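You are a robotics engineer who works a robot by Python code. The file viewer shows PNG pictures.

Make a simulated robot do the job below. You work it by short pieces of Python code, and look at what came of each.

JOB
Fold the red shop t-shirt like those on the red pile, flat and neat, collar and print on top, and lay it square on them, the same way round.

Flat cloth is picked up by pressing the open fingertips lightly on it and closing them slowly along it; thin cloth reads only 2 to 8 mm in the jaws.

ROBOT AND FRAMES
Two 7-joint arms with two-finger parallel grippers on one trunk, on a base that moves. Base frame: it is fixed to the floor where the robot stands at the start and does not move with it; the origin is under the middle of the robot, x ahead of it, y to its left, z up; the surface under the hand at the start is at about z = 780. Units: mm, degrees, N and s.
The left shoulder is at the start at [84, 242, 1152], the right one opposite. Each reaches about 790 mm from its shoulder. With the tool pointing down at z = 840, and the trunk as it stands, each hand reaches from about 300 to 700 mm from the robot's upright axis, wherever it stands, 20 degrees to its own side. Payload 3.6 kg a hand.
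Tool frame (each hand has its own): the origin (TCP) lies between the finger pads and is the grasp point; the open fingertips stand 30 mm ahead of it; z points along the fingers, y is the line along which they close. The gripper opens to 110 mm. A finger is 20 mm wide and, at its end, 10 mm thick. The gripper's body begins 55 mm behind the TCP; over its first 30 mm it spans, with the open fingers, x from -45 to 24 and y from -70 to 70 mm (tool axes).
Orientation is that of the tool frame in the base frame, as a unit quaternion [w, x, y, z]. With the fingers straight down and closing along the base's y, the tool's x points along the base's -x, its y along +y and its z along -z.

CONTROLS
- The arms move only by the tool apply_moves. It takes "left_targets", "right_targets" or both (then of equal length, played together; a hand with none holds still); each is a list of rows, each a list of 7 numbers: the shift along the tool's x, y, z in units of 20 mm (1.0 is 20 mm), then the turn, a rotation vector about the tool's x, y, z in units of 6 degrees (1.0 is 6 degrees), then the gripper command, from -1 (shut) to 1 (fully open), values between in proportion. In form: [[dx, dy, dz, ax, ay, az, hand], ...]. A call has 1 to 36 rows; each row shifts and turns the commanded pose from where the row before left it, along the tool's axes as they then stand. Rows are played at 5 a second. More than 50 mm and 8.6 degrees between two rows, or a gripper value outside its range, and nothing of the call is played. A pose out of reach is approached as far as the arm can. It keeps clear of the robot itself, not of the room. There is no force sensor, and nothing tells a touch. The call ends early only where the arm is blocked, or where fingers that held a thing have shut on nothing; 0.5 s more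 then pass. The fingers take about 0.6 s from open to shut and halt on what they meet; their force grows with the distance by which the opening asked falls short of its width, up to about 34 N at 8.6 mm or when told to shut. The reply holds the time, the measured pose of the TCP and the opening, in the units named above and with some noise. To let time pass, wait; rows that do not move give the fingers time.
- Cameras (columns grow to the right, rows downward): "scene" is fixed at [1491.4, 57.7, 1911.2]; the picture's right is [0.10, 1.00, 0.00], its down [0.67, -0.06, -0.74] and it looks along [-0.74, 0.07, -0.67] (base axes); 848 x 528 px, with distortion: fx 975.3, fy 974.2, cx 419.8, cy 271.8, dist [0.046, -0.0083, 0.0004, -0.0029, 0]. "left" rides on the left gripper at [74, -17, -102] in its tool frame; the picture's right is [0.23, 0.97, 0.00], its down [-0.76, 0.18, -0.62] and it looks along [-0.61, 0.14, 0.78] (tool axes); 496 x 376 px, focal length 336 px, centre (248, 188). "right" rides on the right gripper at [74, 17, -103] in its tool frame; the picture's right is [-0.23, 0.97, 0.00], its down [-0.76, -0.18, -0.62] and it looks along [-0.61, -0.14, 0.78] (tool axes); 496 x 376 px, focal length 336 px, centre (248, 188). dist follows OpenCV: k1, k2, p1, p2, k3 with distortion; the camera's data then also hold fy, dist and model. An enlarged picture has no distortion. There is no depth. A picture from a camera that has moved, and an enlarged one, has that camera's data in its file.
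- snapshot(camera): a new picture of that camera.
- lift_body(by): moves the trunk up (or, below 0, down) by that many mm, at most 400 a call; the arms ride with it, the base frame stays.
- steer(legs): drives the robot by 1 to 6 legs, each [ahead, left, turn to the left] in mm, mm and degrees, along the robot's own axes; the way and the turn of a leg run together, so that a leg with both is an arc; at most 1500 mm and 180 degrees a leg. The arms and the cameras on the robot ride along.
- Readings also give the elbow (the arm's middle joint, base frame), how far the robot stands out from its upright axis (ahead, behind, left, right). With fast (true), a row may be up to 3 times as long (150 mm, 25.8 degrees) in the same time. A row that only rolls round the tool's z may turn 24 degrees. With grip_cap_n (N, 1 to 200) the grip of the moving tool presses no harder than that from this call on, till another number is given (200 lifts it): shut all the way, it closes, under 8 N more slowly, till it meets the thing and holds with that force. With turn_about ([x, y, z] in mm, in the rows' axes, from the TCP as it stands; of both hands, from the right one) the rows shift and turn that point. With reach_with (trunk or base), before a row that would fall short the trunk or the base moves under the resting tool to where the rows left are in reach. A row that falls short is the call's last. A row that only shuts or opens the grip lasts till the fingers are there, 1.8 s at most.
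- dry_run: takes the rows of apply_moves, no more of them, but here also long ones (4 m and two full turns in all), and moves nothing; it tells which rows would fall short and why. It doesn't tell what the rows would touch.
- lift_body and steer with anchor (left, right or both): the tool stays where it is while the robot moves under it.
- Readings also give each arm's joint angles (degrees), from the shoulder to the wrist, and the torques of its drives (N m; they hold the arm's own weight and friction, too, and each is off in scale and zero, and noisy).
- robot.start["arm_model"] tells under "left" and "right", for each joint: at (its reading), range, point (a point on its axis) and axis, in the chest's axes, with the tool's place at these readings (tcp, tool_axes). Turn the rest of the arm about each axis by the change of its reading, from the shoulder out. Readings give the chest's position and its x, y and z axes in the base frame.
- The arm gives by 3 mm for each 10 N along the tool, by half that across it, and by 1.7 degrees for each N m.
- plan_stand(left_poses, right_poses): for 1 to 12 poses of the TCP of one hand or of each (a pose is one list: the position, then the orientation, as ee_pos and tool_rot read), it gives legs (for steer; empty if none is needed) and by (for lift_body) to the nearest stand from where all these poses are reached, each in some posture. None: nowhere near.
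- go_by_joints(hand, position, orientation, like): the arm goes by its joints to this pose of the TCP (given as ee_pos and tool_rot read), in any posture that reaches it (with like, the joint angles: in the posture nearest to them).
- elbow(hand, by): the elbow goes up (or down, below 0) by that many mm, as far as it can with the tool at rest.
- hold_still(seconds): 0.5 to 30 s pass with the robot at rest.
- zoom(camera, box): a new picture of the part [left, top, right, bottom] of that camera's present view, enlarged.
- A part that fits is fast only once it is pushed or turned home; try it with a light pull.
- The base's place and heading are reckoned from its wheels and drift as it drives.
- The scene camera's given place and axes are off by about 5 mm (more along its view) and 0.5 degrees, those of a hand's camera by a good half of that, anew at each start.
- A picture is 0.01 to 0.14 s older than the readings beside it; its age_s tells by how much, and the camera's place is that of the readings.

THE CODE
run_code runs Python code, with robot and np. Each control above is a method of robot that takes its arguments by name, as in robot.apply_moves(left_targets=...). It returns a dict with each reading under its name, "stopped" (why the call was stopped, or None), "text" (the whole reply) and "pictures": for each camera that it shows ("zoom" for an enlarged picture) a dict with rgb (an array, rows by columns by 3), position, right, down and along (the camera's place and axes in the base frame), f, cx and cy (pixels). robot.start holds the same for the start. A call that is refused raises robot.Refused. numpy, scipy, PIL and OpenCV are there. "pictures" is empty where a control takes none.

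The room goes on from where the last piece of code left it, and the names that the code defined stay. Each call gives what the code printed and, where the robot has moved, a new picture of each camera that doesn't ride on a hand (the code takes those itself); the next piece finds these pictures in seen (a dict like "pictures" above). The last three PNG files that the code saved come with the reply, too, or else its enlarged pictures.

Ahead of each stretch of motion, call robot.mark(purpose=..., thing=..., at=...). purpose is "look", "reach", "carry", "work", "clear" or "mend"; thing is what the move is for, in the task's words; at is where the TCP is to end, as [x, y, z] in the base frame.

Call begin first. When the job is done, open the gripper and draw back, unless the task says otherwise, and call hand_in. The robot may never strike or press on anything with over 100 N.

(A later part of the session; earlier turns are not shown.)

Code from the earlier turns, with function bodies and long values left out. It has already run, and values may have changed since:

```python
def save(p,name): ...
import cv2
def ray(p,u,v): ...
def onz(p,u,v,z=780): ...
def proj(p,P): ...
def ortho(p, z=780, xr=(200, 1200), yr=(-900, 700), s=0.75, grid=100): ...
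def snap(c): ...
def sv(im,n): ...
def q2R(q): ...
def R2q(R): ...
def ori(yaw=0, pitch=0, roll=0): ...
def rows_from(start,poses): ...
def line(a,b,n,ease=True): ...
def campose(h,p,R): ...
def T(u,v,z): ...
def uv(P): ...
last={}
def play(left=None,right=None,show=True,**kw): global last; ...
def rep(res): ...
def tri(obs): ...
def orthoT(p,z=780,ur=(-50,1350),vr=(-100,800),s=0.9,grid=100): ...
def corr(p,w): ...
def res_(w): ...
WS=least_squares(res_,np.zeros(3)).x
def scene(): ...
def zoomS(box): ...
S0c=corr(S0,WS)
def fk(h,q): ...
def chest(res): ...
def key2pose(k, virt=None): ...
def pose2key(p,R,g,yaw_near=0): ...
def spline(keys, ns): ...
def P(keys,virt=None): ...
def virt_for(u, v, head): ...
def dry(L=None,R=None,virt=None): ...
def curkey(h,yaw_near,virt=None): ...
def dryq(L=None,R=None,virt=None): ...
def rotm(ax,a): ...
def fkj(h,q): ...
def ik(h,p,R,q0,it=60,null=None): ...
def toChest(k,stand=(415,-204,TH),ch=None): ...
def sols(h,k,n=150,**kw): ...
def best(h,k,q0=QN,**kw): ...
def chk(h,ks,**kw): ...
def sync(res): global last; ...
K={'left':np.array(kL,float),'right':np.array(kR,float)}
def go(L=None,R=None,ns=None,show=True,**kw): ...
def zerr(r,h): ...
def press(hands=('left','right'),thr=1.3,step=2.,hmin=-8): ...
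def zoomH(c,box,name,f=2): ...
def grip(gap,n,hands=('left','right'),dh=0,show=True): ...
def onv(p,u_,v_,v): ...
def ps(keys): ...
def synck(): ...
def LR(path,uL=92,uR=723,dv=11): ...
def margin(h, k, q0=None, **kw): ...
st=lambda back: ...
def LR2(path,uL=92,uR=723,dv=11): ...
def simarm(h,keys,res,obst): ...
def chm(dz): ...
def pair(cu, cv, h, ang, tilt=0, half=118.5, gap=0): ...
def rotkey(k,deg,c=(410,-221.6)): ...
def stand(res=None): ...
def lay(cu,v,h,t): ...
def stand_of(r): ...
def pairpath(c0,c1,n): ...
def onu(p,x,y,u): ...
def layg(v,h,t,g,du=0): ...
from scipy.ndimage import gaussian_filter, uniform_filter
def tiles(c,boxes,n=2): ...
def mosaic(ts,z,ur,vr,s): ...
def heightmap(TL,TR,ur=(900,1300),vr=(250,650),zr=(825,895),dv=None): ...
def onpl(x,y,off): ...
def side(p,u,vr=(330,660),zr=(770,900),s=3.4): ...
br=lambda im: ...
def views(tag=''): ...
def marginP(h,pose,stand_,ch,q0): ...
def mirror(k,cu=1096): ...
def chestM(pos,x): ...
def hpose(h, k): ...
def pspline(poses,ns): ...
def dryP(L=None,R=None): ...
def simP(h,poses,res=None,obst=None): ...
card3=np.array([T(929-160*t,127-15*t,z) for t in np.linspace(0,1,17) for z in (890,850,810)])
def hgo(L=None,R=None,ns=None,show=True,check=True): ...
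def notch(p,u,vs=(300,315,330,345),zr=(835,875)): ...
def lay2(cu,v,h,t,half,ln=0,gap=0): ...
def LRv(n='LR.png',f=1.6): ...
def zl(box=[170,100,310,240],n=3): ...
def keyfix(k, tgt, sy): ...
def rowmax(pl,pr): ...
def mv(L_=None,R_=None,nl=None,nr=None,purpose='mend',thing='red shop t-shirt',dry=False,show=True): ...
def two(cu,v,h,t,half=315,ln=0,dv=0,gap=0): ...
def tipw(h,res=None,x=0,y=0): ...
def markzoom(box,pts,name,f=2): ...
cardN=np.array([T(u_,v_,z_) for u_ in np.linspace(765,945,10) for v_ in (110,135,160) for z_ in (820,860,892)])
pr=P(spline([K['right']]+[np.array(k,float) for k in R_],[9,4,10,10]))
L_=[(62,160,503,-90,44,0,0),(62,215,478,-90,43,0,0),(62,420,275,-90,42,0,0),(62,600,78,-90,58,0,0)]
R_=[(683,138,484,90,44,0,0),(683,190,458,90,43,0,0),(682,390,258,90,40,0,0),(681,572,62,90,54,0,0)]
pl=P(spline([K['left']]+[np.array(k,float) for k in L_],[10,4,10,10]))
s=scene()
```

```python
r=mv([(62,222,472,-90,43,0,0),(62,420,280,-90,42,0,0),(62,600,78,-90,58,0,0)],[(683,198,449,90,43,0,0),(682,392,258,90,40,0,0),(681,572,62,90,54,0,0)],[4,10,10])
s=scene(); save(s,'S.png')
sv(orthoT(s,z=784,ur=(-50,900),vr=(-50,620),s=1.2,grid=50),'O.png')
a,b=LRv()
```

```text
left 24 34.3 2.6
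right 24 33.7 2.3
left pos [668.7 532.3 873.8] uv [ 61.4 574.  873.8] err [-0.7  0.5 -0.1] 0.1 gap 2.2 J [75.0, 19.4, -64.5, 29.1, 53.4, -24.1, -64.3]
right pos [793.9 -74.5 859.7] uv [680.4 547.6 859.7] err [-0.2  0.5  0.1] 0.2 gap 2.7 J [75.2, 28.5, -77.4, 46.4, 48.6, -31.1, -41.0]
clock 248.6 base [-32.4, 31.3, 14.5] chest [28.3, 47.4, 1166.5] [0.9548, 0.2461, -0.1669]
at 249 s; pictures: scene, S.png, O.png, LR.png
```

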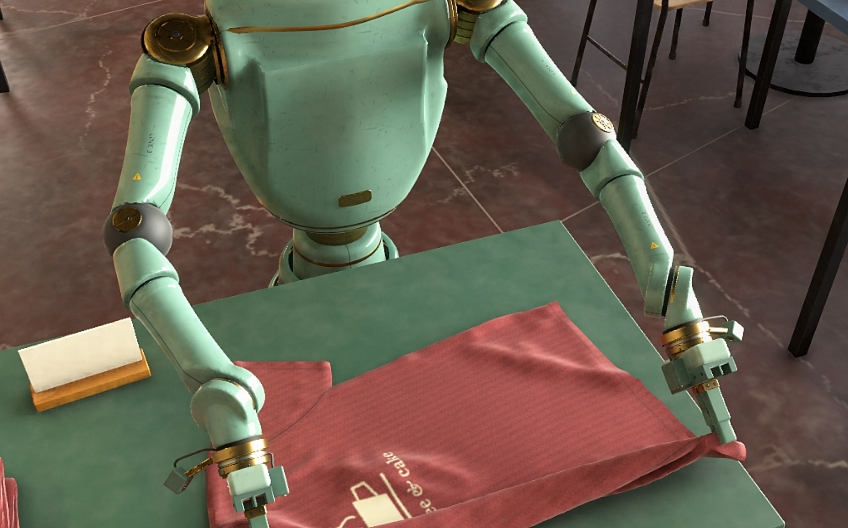

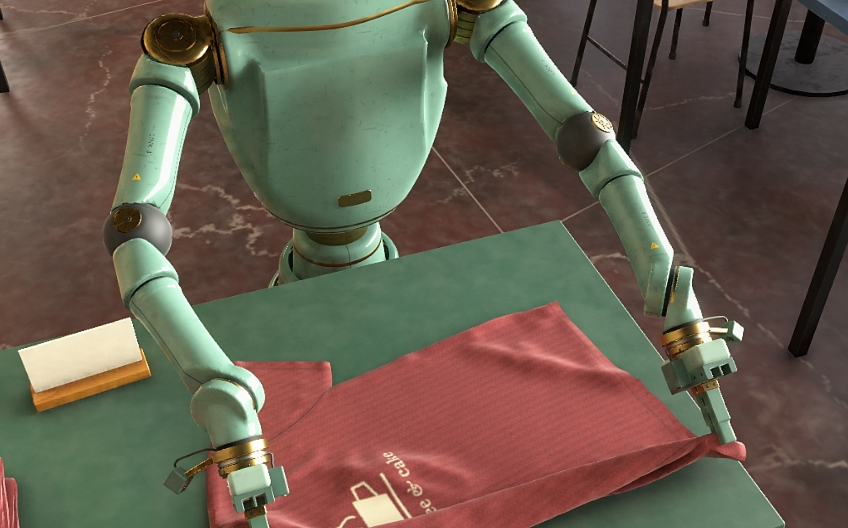

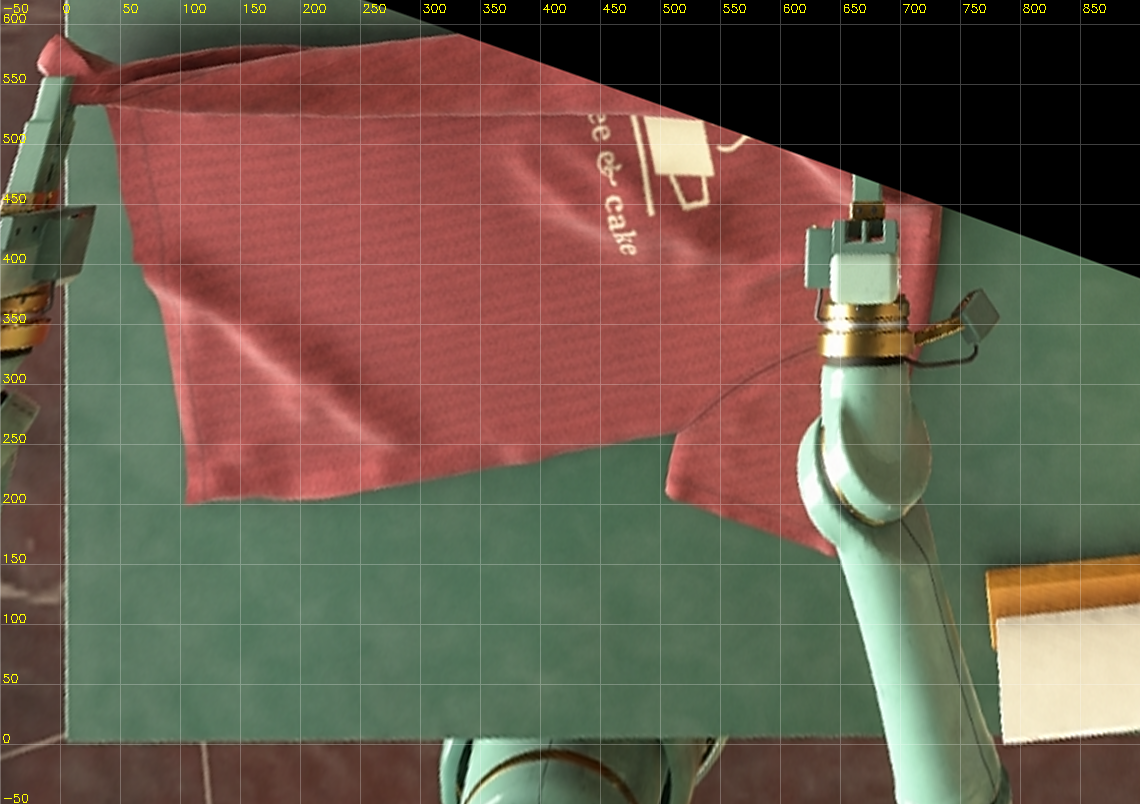

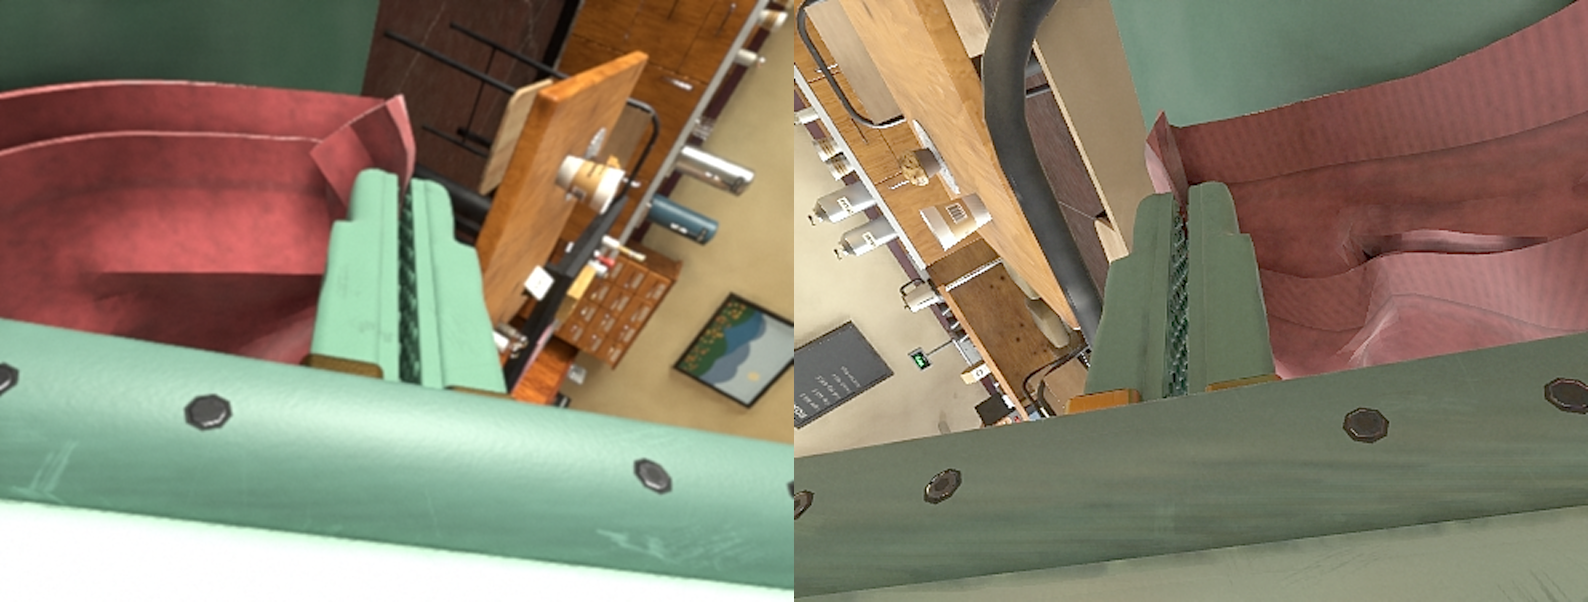

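```python
robot.mark(purpose='mend',thing='red shop t-shirt',at=key2pose((80,330,230,-90,8,0,60))[0].round().tolist())
kl=np.array((62,592,50,-90,58,0,0.));kr=np.array((681,570,40,90,54,0,0.))
kl2=kl.copy();kl2[6]=36;kr2=kr.copy();kr2[6]=36;kl2[2]+=8;kr2[2]+=8
pl=P([(K['left']+kl)/2,kl,kl2,kl2]);pr=P([(K['right']+kr)/2,kr,kr2,kr2]); t_=dryP(pl,pr); print(t_)
if 'every row' in t_:
    r=play(left=pl,right=pr,show=False); K['left']=kl2;K['right']=kr2
    r=mv([(60,560,120,-90,50,0,50),(75,330,220,-86,8,0,60)],[(684,538,110,90,46,0,50),(720,380,220,94,10,0,60)],[3,10])
    s=scene(); sv(orthoT(s,z=784,ur=(-50,900),vr=(-50,620),s=1.2,grid=50),'O.png')
    a,b=LRv()
```

```text
every row is in reach
left 13 34.5 6.2
right 13 27.8 5.1
left pos [ 430.9  459.6 1029. ] uv [  74.   325.7 1029. ] err [-0.4  1.  -0.7] 0.1 gap 60.5 J [92.8, 50.3, -70.2, 93.7, 123.3, -122.3, -3.0]
right pos [ 636.3 -154.4 1030.1] uv [ 719.5  375.3 1030.1] err [0.4 0.6 0.6] 0.2 gap 60.7 J [100.3, 49.6, -80.7, 79.1, 119.6, -111.1, -28.5]
clock 253.0 base [-32.4, 31.3, 14.5] chest [28.7, 47.8, 1165.8] [0.9547, 0.2461, -0.1676]
at 253 s; pictures: scene, O.png, LR.png
```

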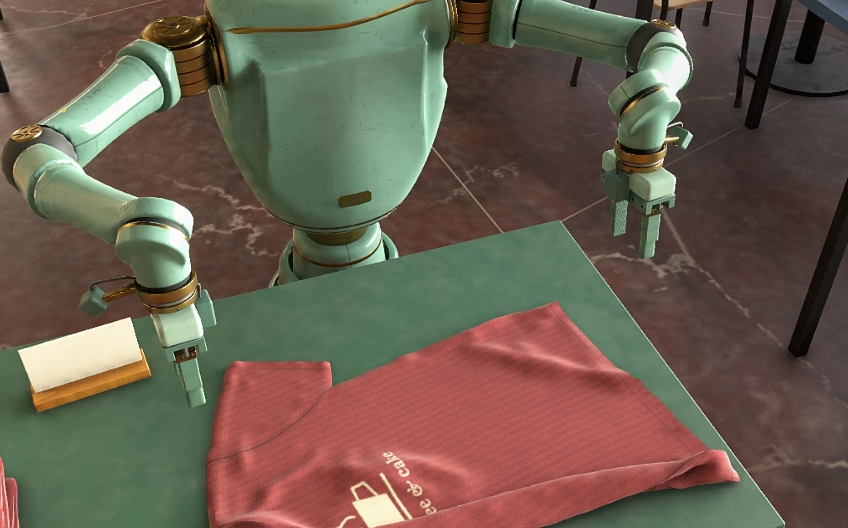

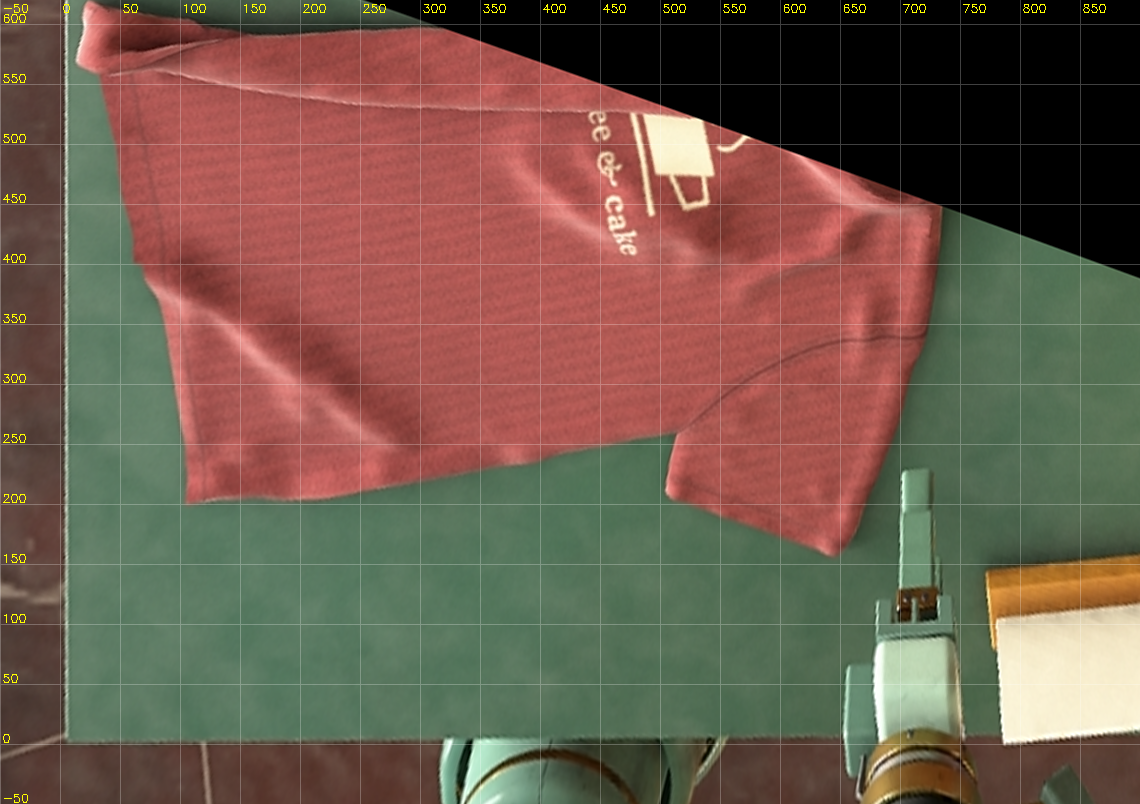

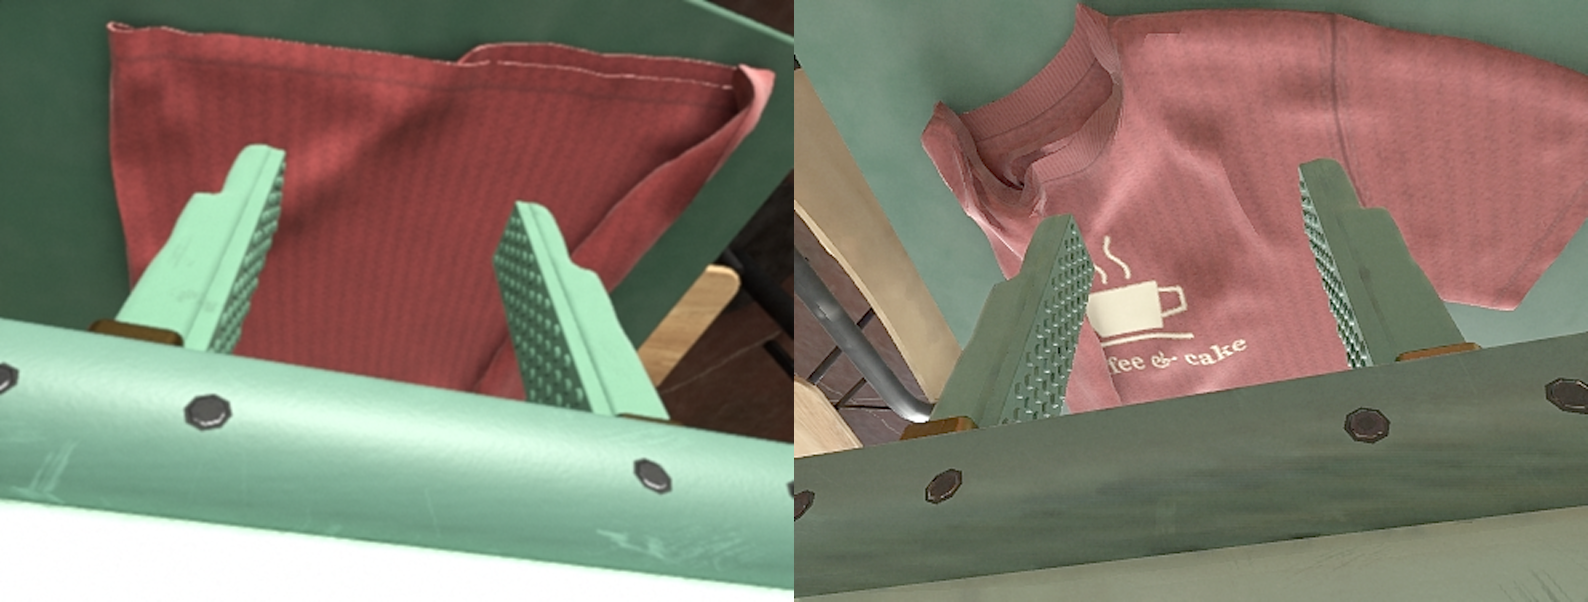

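```python
zL1=robot.zoom(camera='left',box=[50,0,210,120])['pictures']['zoom']
zL2=robot.zoom(camera='left',box=[220,0,496,200])['pictures']['zoom']
sv(np.hstack([br(cv2.resize(np.asarray(z['rgb']),None,fx=1.6,fy=1.6,interpolation=cv2.INTER_CUBIC)) for z in (zL1,zL2)]),'A.png')
zS=zoomS([380,270,680,457]); sv(np.asarray(zS['rgb']),'B.png')
sv(orthoT(S0c,z=784,ur=(-50,900),vr=(-150,620),s=1.2,grid=50),'O0.png')
```

```text
at 253 s; pictures: A.png, B.png, O0.png
```

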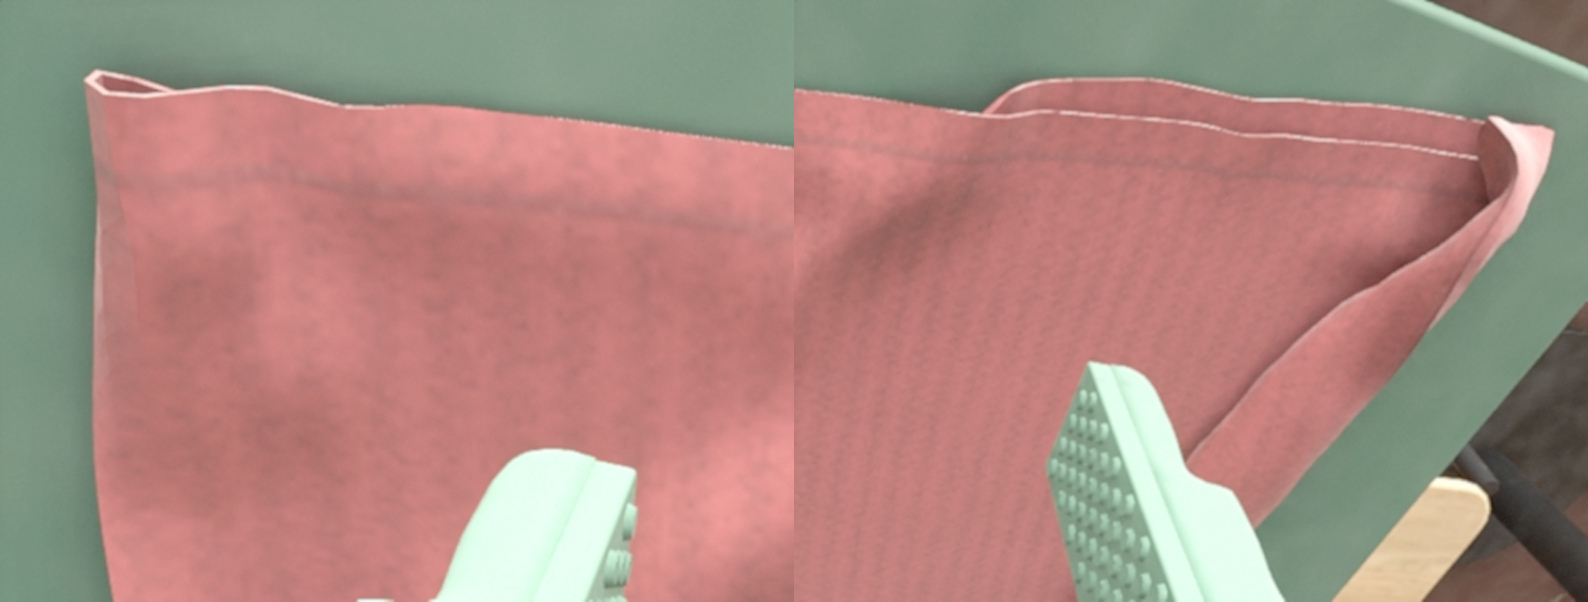

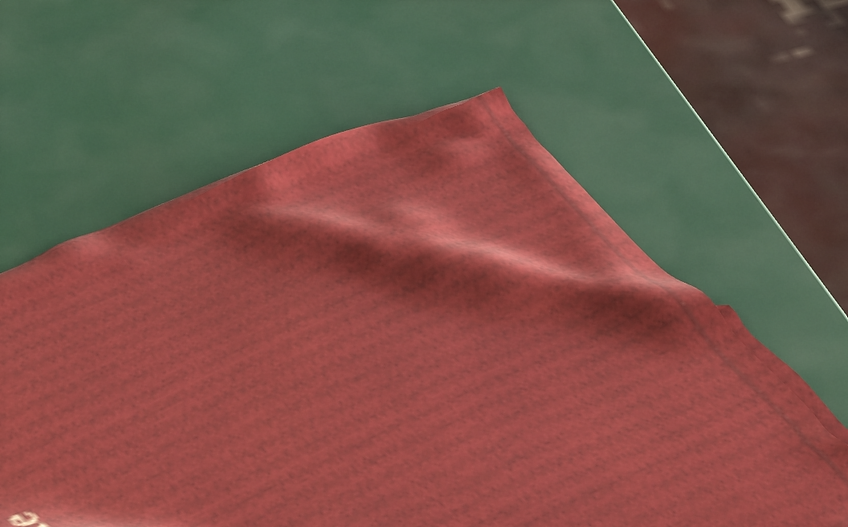

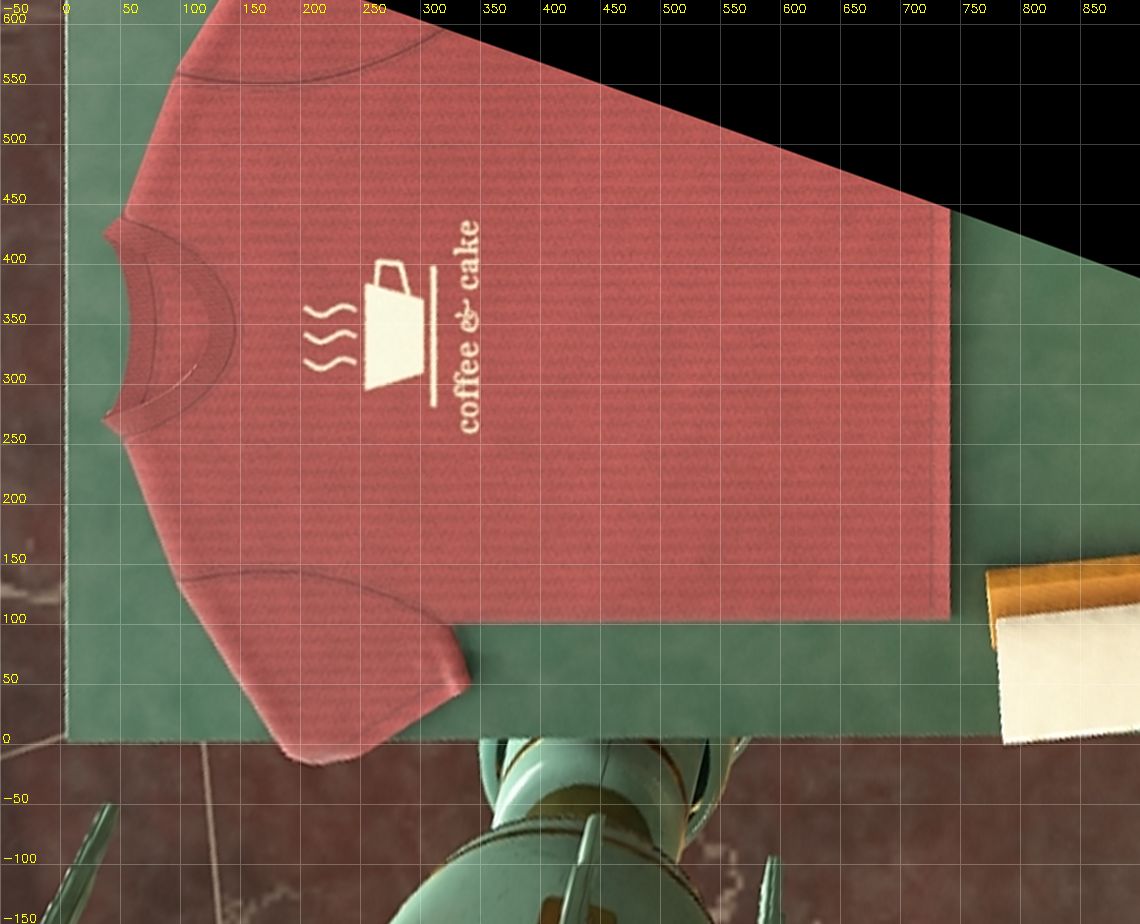

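```python
def avgz(cam,box,n=3):
    zs_=[robot.zoom(camera=cam,box=box)['pictures']['zoom'] for i in range(n)]
    z=dict(zs_[0]); z['rgb']=np.mean([np.asarray(a['rgb'],float) for a in zs_],0); return corr(z,WS) if cam=='scene' else z
zS=avgz('scene',[190,270,650,528])
o=orthoT(zS,z=784,ur=(50,760),vr=(140,560),s=2,grid=0).astype(float)
g=o[...,0]; hp=gaussian_filter(g,(1.5,5))-gaussian_filter(g,(12,12))
im=np.dstack([np.clip(128+hp*14,0,255)]*3).astype('uint8')
for x in range(100,760,50): cv2.putText(im,str(x),(int((x-50)*2),12),0,.4,(255,255,0),1); cv2.line(im,(int((x-50)*2),0),(int((x-50)*2),20),(255,255,0))
for x in range(150,560,50): cv2.putText(im,str(x),(2,int((560-x)*2)),0,.4,(255,255,0),1); cv2.line(im,(0,int((560-x)*2)),(40,int((560-x)*2)),(255,255,0))
sv(im,'A.png')
a=snap('left');b=snap('right')
sv(np.hstack([br(orthoT(a,z=784,ur=(0,260),vr=(150,500),s=2.4,grid=50)),br(orthoT(b,z=784,ur=(520,800),vr=(200,550),s=2.4,grid=50))]),'B.png')
sv(np.hstack([orthoT(s,z=784,ur=(0,260),vr=(150,500),s=2.4,grid=50),orthoT(s,z=784,ur=(520,800),vr=(200,550),s=2.4,grid=50)]),'C.png')
```

```text
at 253 s; pictures: A.png, B.png, C.png
```

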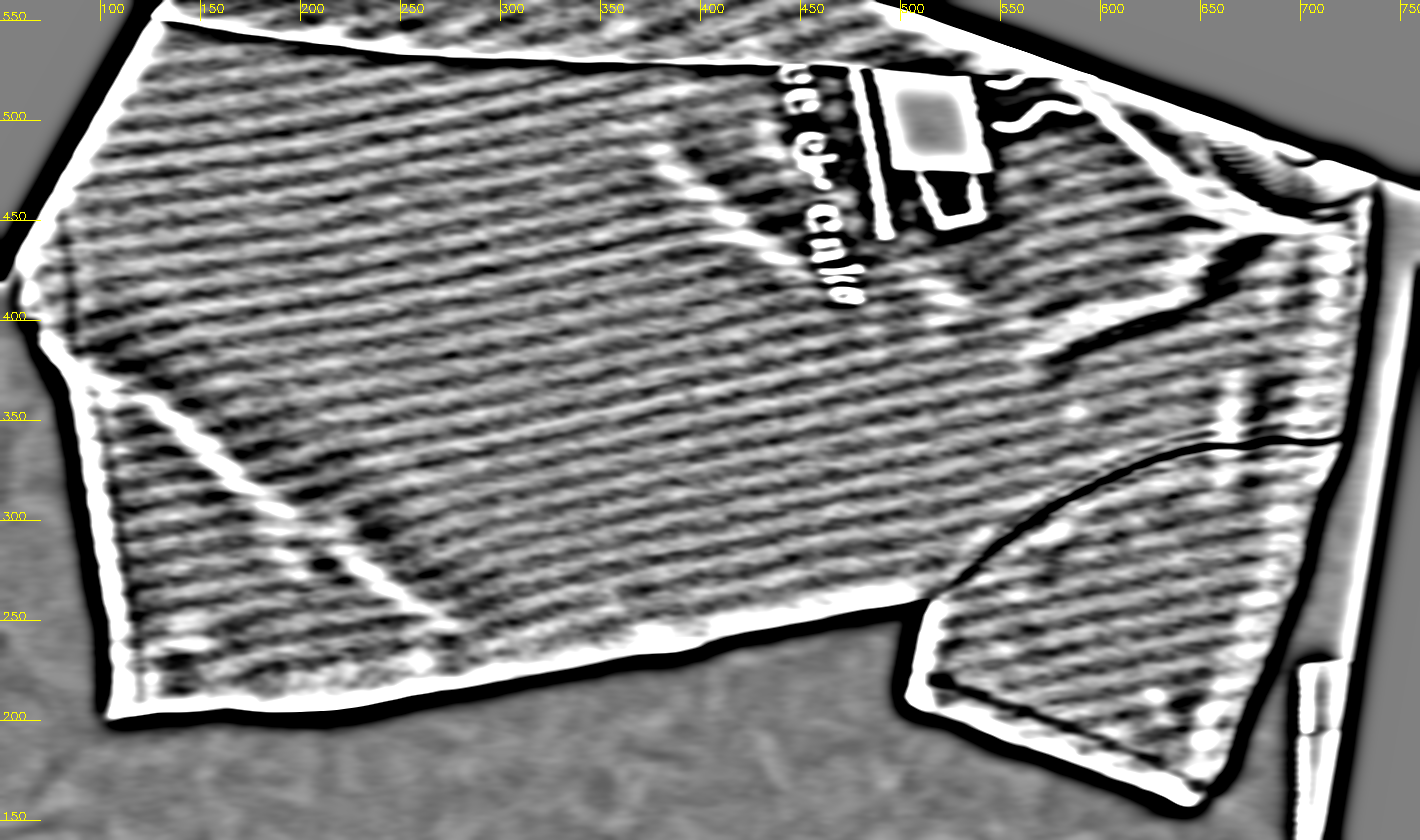

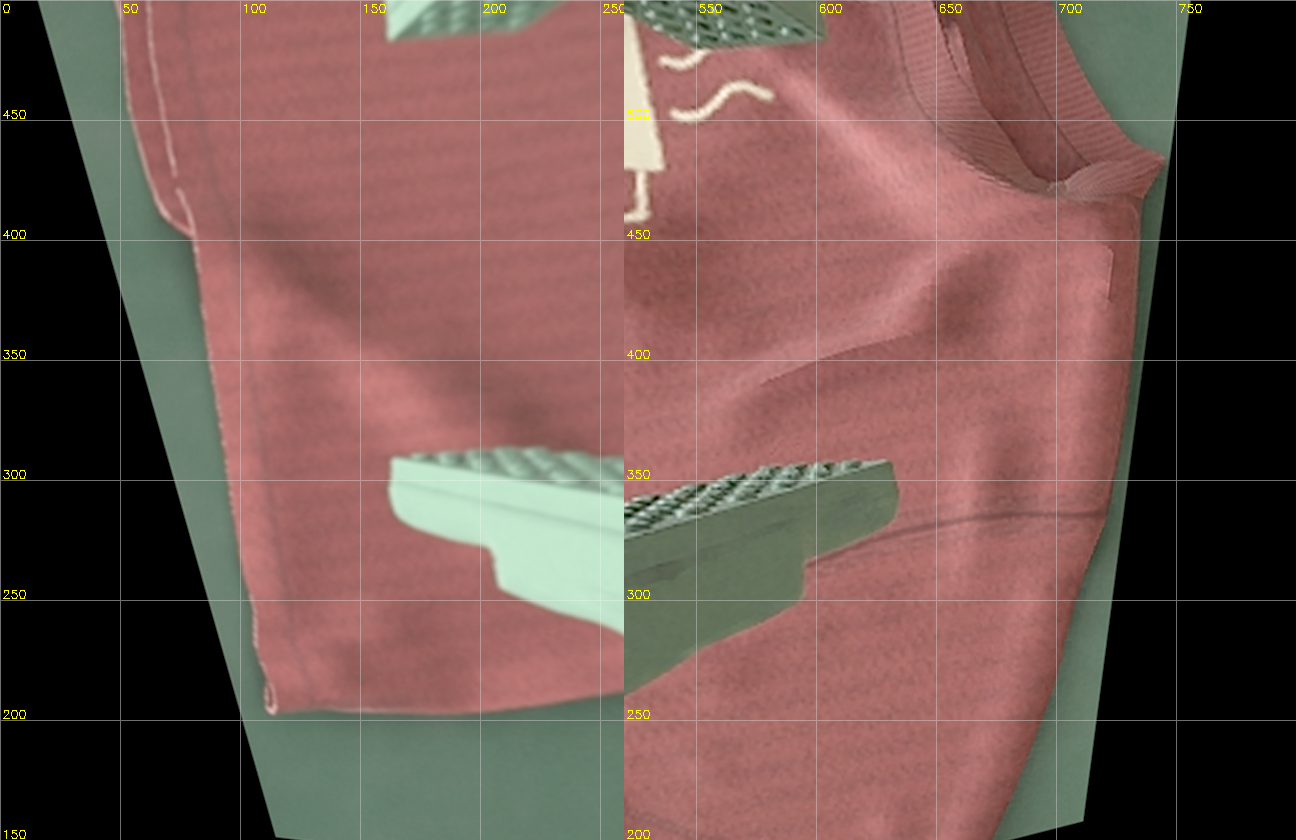

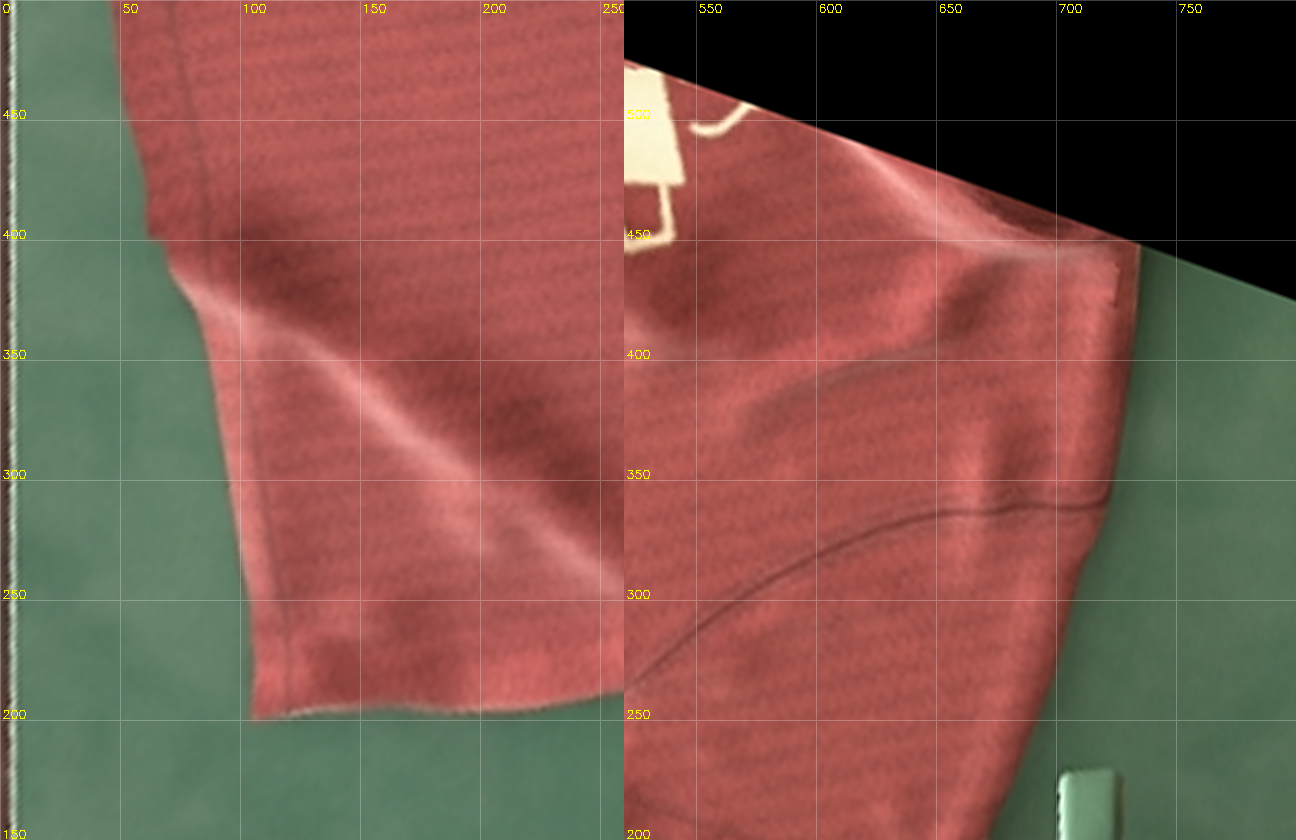

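```python
print(dryq([(121,292,0,-79,0,0,60)],[(703,407,0,101,0,0,60)]))
r=mv([(118,294,50,-79,1,0,60),(121,292,5,-79,0,0,60)],[(704,404,54,101,2,0,60),(703,407,8,101,0,0,60)],[6,4])
if r:
    print(zerr(r,'left'),zerr(r,'right'))
    r=press(thr=2.6,step=2.)
    a,b=LRv()
```

```text
every row is in reach
left 10 44.3 2.7
right 10 41.7 2.7
left pos [410.  406.3 814.5] uv [120.6 292.4 814.5] err [ 0.3  0.5 -0.5] 0.1 gap 57.4 J [69.8, 43.1, -74.9, 89.8, 99.9, -101.3, -3.0]
right pos [ 662.8 -129.9  818.4] uv [702.2 407.  818.4] err [-0.2  0.8  0.4] 0.1 gap 59.8 J [81.1, 29.8, -81.7, 44.2, 107.1, -92.9, -58.6]
clock 255.5 base [-32.4, 31.3, 14.5] chest [28.4, 47.5, 1165.0] [0.9546, 0.246, -0.1682]
-0.5 0.39999999999997726
left 3.0 0.2 [17.53, 1.5, 7.74, 2.14] | right 6.0 1.6 [13.05, 1.5, 2.3, 1.5] | 256.3
left 1.0 2.0 [15.14, 2.03, 6.83, 1.62] | right 4.0 3.4 [12.54, 1.57, 2.04, 1.17] | 257.1
left -1.0 3.7 [12.82, 1.84, 5.19, 1.42] | right 4.0 3.4 [12.78, 1.53, 1.97, 1.43] | 258.1
at 258 s; pictures: scene, LR.png
```

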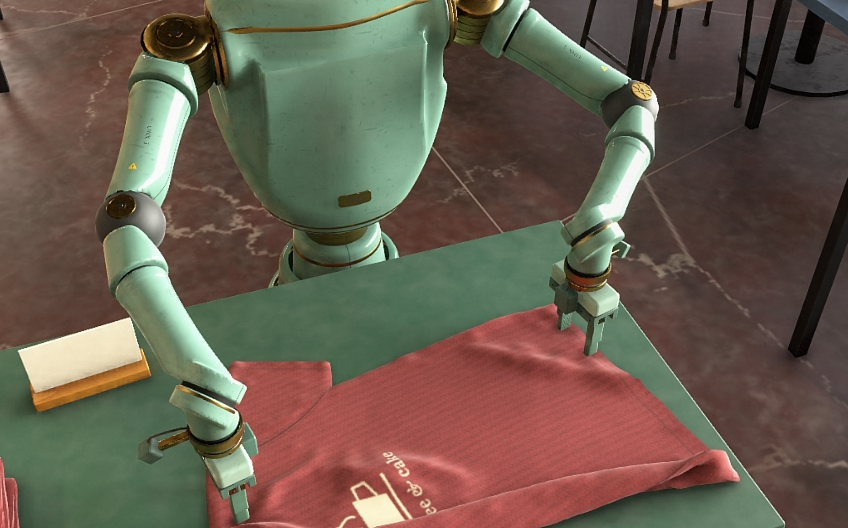

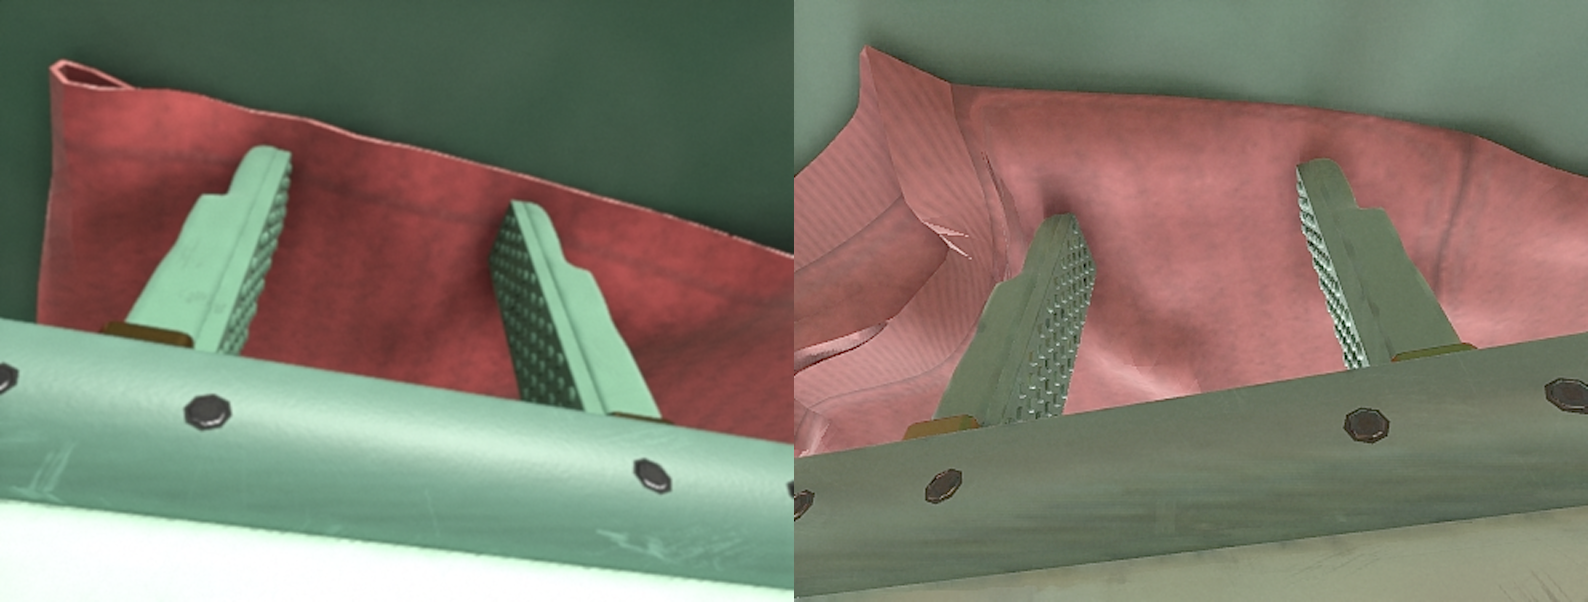

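```python
def intool(h,p,px,z=785):
    X=onz(p,px[0],px[1],z); return q2R(last[h+'_tool_rot']).inv().apply(X-np.array(last[h+'_ee_pos'])).round(1)
print('seam',intool('right',b,((1472-794)/1.6,140/1.6),791),'collar',intool('right',b,((950-794)/1.6,85/1.6),793),'edge',intool('right',b,((1200-794)/1.6,97/1.6),791))
print('corner',intool('left',a,(55/1.6,75/1.6),788),'hem',intool('left',a,(420/1.6,148/1.6),786))
r=grip(0,11)
a,b=LRv()
```

```text
seam [ 8.  73.6 26. ] collar [ 49.4 -44.8  24.7] edge [33.3 10.4 26.4]
corner [ 20.6 -84.7  24.1] hem [21.6  0.6 26.6]
left pos [409.9 406.3 812.8] uv [120.6 292.3 812.8] err [0.2 0.5 3.8] 0.4 gap 3.6 J [69.4, 43.1, -74.7, 89.7, 99.1, -100.6, -3.4]
right pos [ 662.8 -130.4  817.4] uv [702.7 406.9 817.4] err [-0.2  0.3  3.4] 0.5 gap 3.4 J [80.8, 29.6, -81.3, 43.8, 106.9, -92.6, -58.8]
clock 262.3 base [-32.4, 31.4, 14.5] chest [27.6, 47.2, 1165.0] [0.9547, 0.2461, -0.1671]
at 262 s; pictures: scene, LR.png
```

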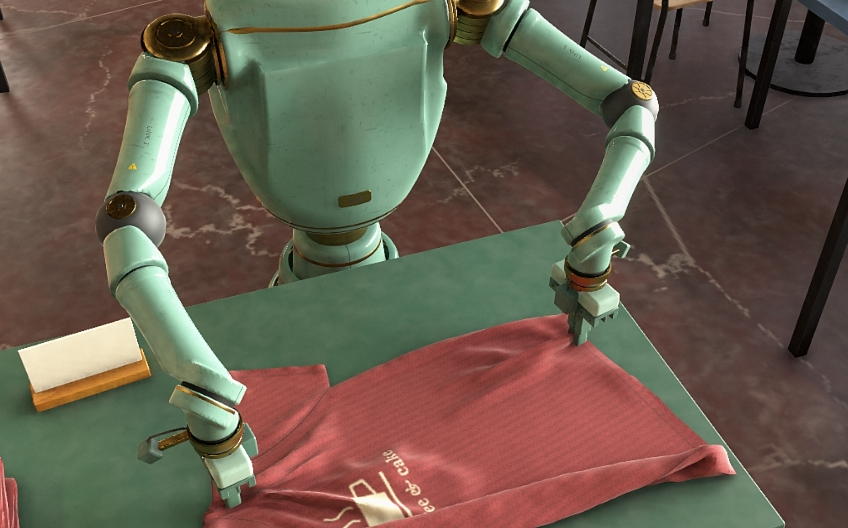

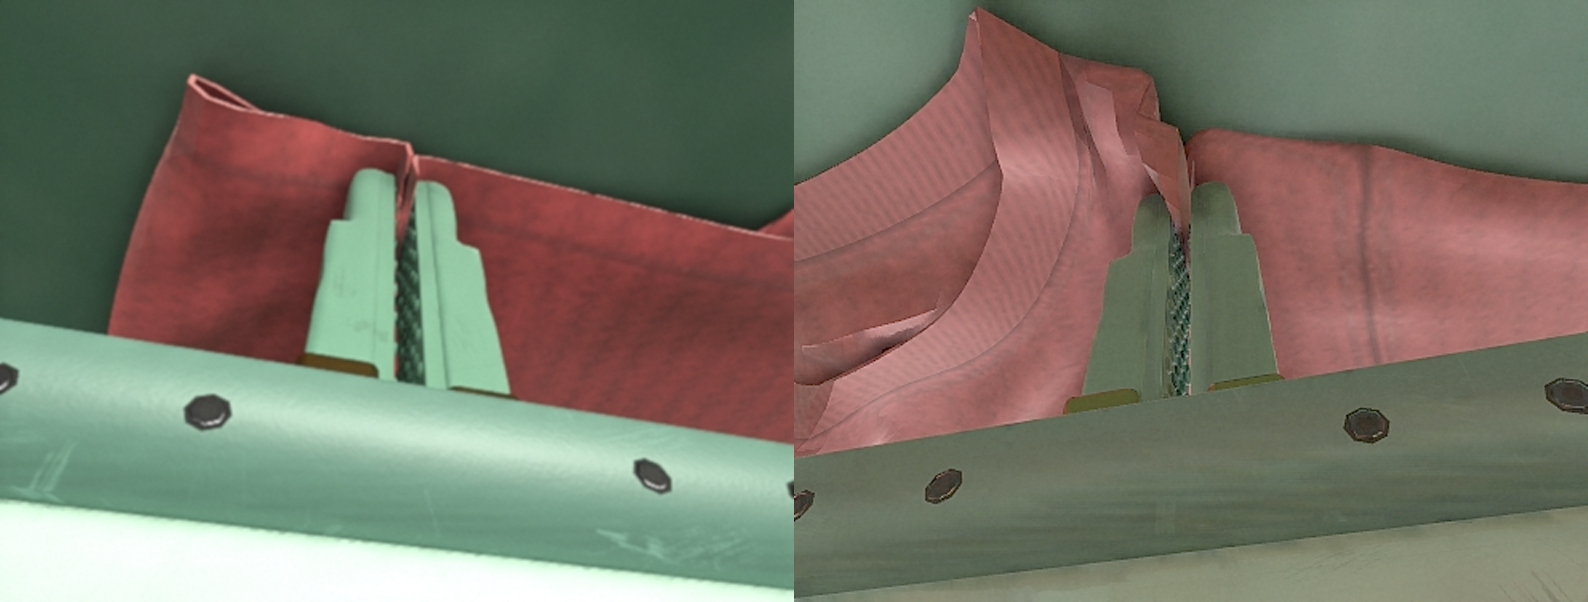

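```python
for n in ['Lk','Rk','top','tt','te','e0','dn','up','back','ll']:
    print(n,str(globals()[n])[:600])
st0=stand()
for dz in (11,):
  for (v,h,t,ln) in [(600,530,70,0),(630,525,80,0),(650,520,85,0),(330,250,35,0),(150,90,27,0),(100,8,27,0),(70,8,27,0),(50,8,27,0),(30,8,27,0),(50,8,20,0),(50,8,27,10),(30,8,27,10)]:
    kl,kr=two(365,v,h,t,299.5,ln)
    print((v,h,t,ln),margin('left',kl,stand=st0,ch=chm(dz)),margin('right',kr,stand=st0,ch=chm(dz)))
```

```text
Lk [(903, 535, 85, -90, 25, -14, 10), (930, 470, 160, -90, 22, -25, 44)]
Rk [(1300, 535, 84, 90, 25, 14, 10), (1390, 420, 154, 90, 22, 25, 40)]
top 136
tt 34
te -27
e0 {'left': np.float64(-0.6000000000000227), 'right': np.float64(0.20000000000004547)}
dn [(140, 238, 33, 11.5), (152, 230, 30, 10), (186, 221, 24, 7), (218, 192, 16, 4), (290, 104, -3, 0), (348, 42, -19, 0), (385, 9, -27, 0)]
up [(325, 72, 5.1, 0), (265, 142, 15.3, 3.5999999999999996), (200, 210, 27.200000000000003, 8.399999999999999), (136, 256, 34, 12)]
back [(612, 325, 66), (570, 298, 63), (450, 192, 55), (352, 103, 48), (306, 65, 45)]
ll 12
(600, 530, 70, 0) (30, array([113.,  20., -58.,  32.,  69., -60., -64.]), array([ 368.,  323., 1251.])) (34, array([113.,  20., -58.,  36.,  67., -62., -59.]), array([ 368., -324., 1250.]))
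(630, 525, 80, 0) (25, array([110.,  17., -59.,  27.,  63., -41., -70.]), array([ 375.,  311., 1236.])) (30, array([110.,  18., -60.,  32.,  59., -43., -62.]), array([ 374., -316., 1233.]))
(650, 520, 85, 0) (-99, array([111.,  11., -57.,  11.,  68., -26., -87.]), array([ 379.,  275., 1243.])) (12, array([112.,  11., -59.,  14.,  63., -28., -79.]), array([ 379., -275., 1243.]))
(330, 250, 35, 0) (27, array([ 92.,  65., -72., 117.,  94., -95., -10.]), array([ 237.,  511., 1151.])) (26, array([ 93.,  63., -73., 118.,  94., -98.,  -5.]), array([ 246., -506., 1153.]))
(150, 90, 27, 0) (-2, array([ 67.,  84., -83., 146.,  64., -81.,   4.]), array([ 132.,  549., 1133.])) (-4, array([ 68.,  80., -84., 148.,  66., -87.,  10.]), array([ 149., -545., 1124.]))
(100, 8, 27, 0) (1, array([ 50.,  82., -90., 143.,  35., -73.,  13.]), array([ 123.,  547., 1110.])) (-2, array([ 50.,  79., -91., 146.,  37., -80.,  17.]), array([ 136., -543., 1096.]))
(70, 8, 27, 0) (-3, array([ 47.,  85., -93., 147.,  29., -73.,  16.]), array([ 110.,  550., 1118.])) (-5, array([ 46.,  81., -93., 149.,  31., -81.,  21.]), array([ 123., -546., 1101.]))
(50, 8, 27, 0) (-5, array([ 44.,  87., -95., 149.,  23., -73.,  19.]), array([ 103.,  551., 1123.])) (-7, array([ 43.,  83., -95., 151.,  26., -82.,  24.]), array([ 115., -547., 1104.]))
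(30, 8, 27, 0) (-7, array([ 41.,  88., -97., 151.,  18., -74.,  22.]), array([  95.,  552., 1128.])) (-9, array([ 40.,  84., -97., 153.,  20., -83.,  26.]), array([ 107., -549., 1107.]))
(50, 8, 20, 0) (-4, array([ 49.,  86., -93., 148.,  40., -75.,  12.]), array([ 109.,  551., 1123.])) (-6, array([ 49.,  82., -93., 150.,  41., -82.,  18.]), array([ 123., -547., 1106.]))
(50, 8, 27, 10) (-1, array([ 45.,  94., -96., 145.,  17., -48.,   9.]), array([  80.,  555., 1156.])) (-4, array([ 44.,  91., -95., 148.,  18., -56.,  13.]), array([  89., -554., 1142.]))
(30, 8, 27, 10) (-3, array([ 43.,  96., -99., 147.,  10., -48.,  13.]), array([  73.,  555., 1163.])) (-6, array([ 41.,  92., -98., 150.,  11., -56.,  17.]), array([  83., -555., 1148.]))
at 262 s; pictures: none, as the robot has not moved
```

```python
HF=299.6
def tw(v,h,t,ln=0,cu=365,gap=0): return two(cu,v,h,t,HF,ln,0,gap)
d=np.array([703-121,407-292]); print(np.linalg.norm(d)); d=d/np.linalg.norm(d)
upL=[(121-3*d[0],292-3*d[1],45,-79,2,0,0),(95,450,260,-85,35,0,0),tw(632,525,80)[0]]
upR=[(703+3*d[0],407+3*d[1],49,101,2,0,0),(690,510,264,95,38,0,0),tw(632,525,80)[1]]
dnK=[(530,360,55),(405,240,33),(345,203,28),(240,108,24),(140,8,26)]
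print(dryq(upL+[tw(*x)[0] for x in dnK],upR+[tw(*x)[1] for x in dnK]))
for x in dnK: print(x,margin('left',tw(*x)[0],stand=st0,ch=chm(11))[:2],margin('right',tw(*x)[1],stand=st0,ch=chm(11))[:2])
```

```text
593.2528971694956
every row is in reach
(530, 360, 55) (63, array([ 96.,  40., -63.,  73.,  74., -76., -37.])) (62, array([ 97.,  39., -64.,  75.,  73., -78., -33.]))
(405, 240, 33) (48, array([ 91.,  53., -70.,  96.,  92., -93., -21.])) (46, array([ 92.,  52., -71.,  98.,  93., -95., -16.]))
(345, 203, 28) (36, array([ 89.,  60., -73., 108.,  95., -95., -14.])) (34, array([ 90.,  58., -74., 110.,  95., -97., -10.]))
(240, 108, 24) (17, array([ 76.,  72., -79., 127.,  82., -86.,  -6.])) (15, array([ 77.,  69., -80., 129.,  82., -90.,  -0.]))
(140, 8, 26) (6, array([ 55.,  78., -87., 138.,  45., -72.,   7.])) (4, array([ 55.,  75., -88., 140.,  46., -79.,  12.]))
at 262 s; pictures: scene
```

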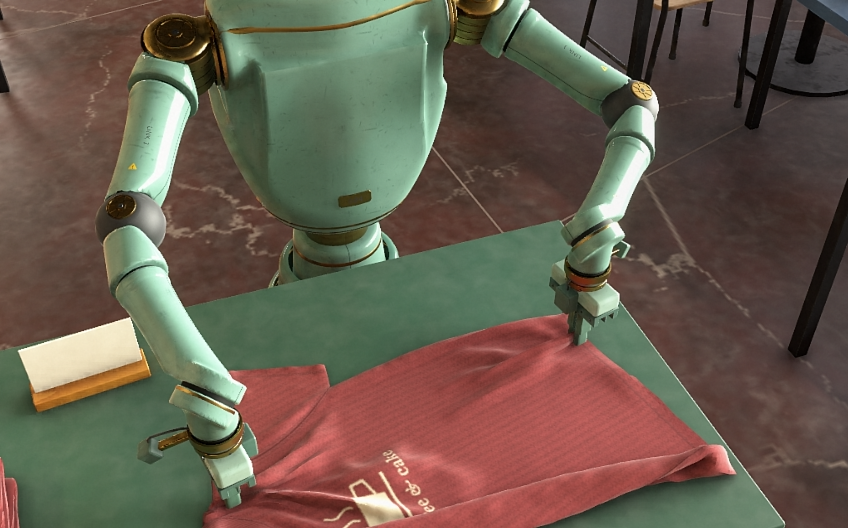

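```python
def ln2(c):
    cu,cv,h,ang,t,ln,half,gap=c; d=np.array([np.cos(np.radians(ang)),np.sin(np.radians(ang))])*half
    return np.array((cu-d[0],cv-d[1],h,-90+ang,t,-ln,gap)),np.array((cu+d[0],cv+d[1],h+DHR,90+ang,t,ln,gap))
DHR=4.5
def mv2(cs,ns,purpose='mend',dry=False,show=True,thing='red shop t-shirt'):
    global CC
    pts=spline([CC]+[np.array(c,float) for c in cs],ns); kk=[ln2(c) for c in pts]
    pl=P([k[0] for k in kk]);pr=P([k[1] for k in kk]); rowmax(pl,pr)
    t_=dryP(pl,pr) if len(pl)<=36 else dryP(pl[1::2],pr[1::2])
    if dry or 'every row' not in t_: print(t_); return None
    robot.mark(purpose=purpose,thing=thing,at=pl[-1][0].round().tolist())
    r=play(left=pl,right=pr,show=show); CC=np.array(cs[-1],float); K['left'],K['right']=ln2(CC); return r
ang0=np.degrees(np.arctan2(115,582)); CC=np.array([412,349.5,-1,ang0,0,0,296.6,0]); print(ln2(CC),K)
r=mv2([(412,355,40,ang0,2,0,299.6,0),(388,485,265,5,36,0,299.6,0),(362,632,528,0,80,0,299.6,0)],[3,9,11])
s=scene(); save(s,'S.png'); a,b=LRv()
```

```text
(array([121.0259469 , 292.00512697,  -1.        , -78.82265256,
         0.        ,  -0.        ,   0.        ]), array([702.9740531 , 406.99487303,   3.5       , 101.17734744,
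         0.        ,   0.        ,   0.        ])) {'left': array([121., 292.,  -1., -79.,   0.,   0.,   0.]), 'right': array([703., 407.,   4., 101.,   0.,   0.,   0.])}
left 23 39.1 5.5
right 23 33.5 5.5
left pos [ 696.   538.8 1312.7] uv [  61.7  602.1 1312.7] err [-0.5  0.6 -0.5] 0.1 gap 3.4 J [109.3, 17.8, -52.5, 29.1, 58.4, -43.5, -69.6]
right pos [ 841.9  -43.1 1318.1] uv [ 661.7  601.8 1318.1] err [-0.6 -0.2  0.4] 0.4 gap 3.4 J [112.1, 19.7, -67.3, 34.0, 61.9, -42.9, -57.8]
clock 267.4 base [-32.4, 31.4, 14.5] chest [28.5, 47.4, 1165.8] [0.9546, 0.2461, -0.1678]
at 268 s; pictures: scene, S.png, LR.png
```

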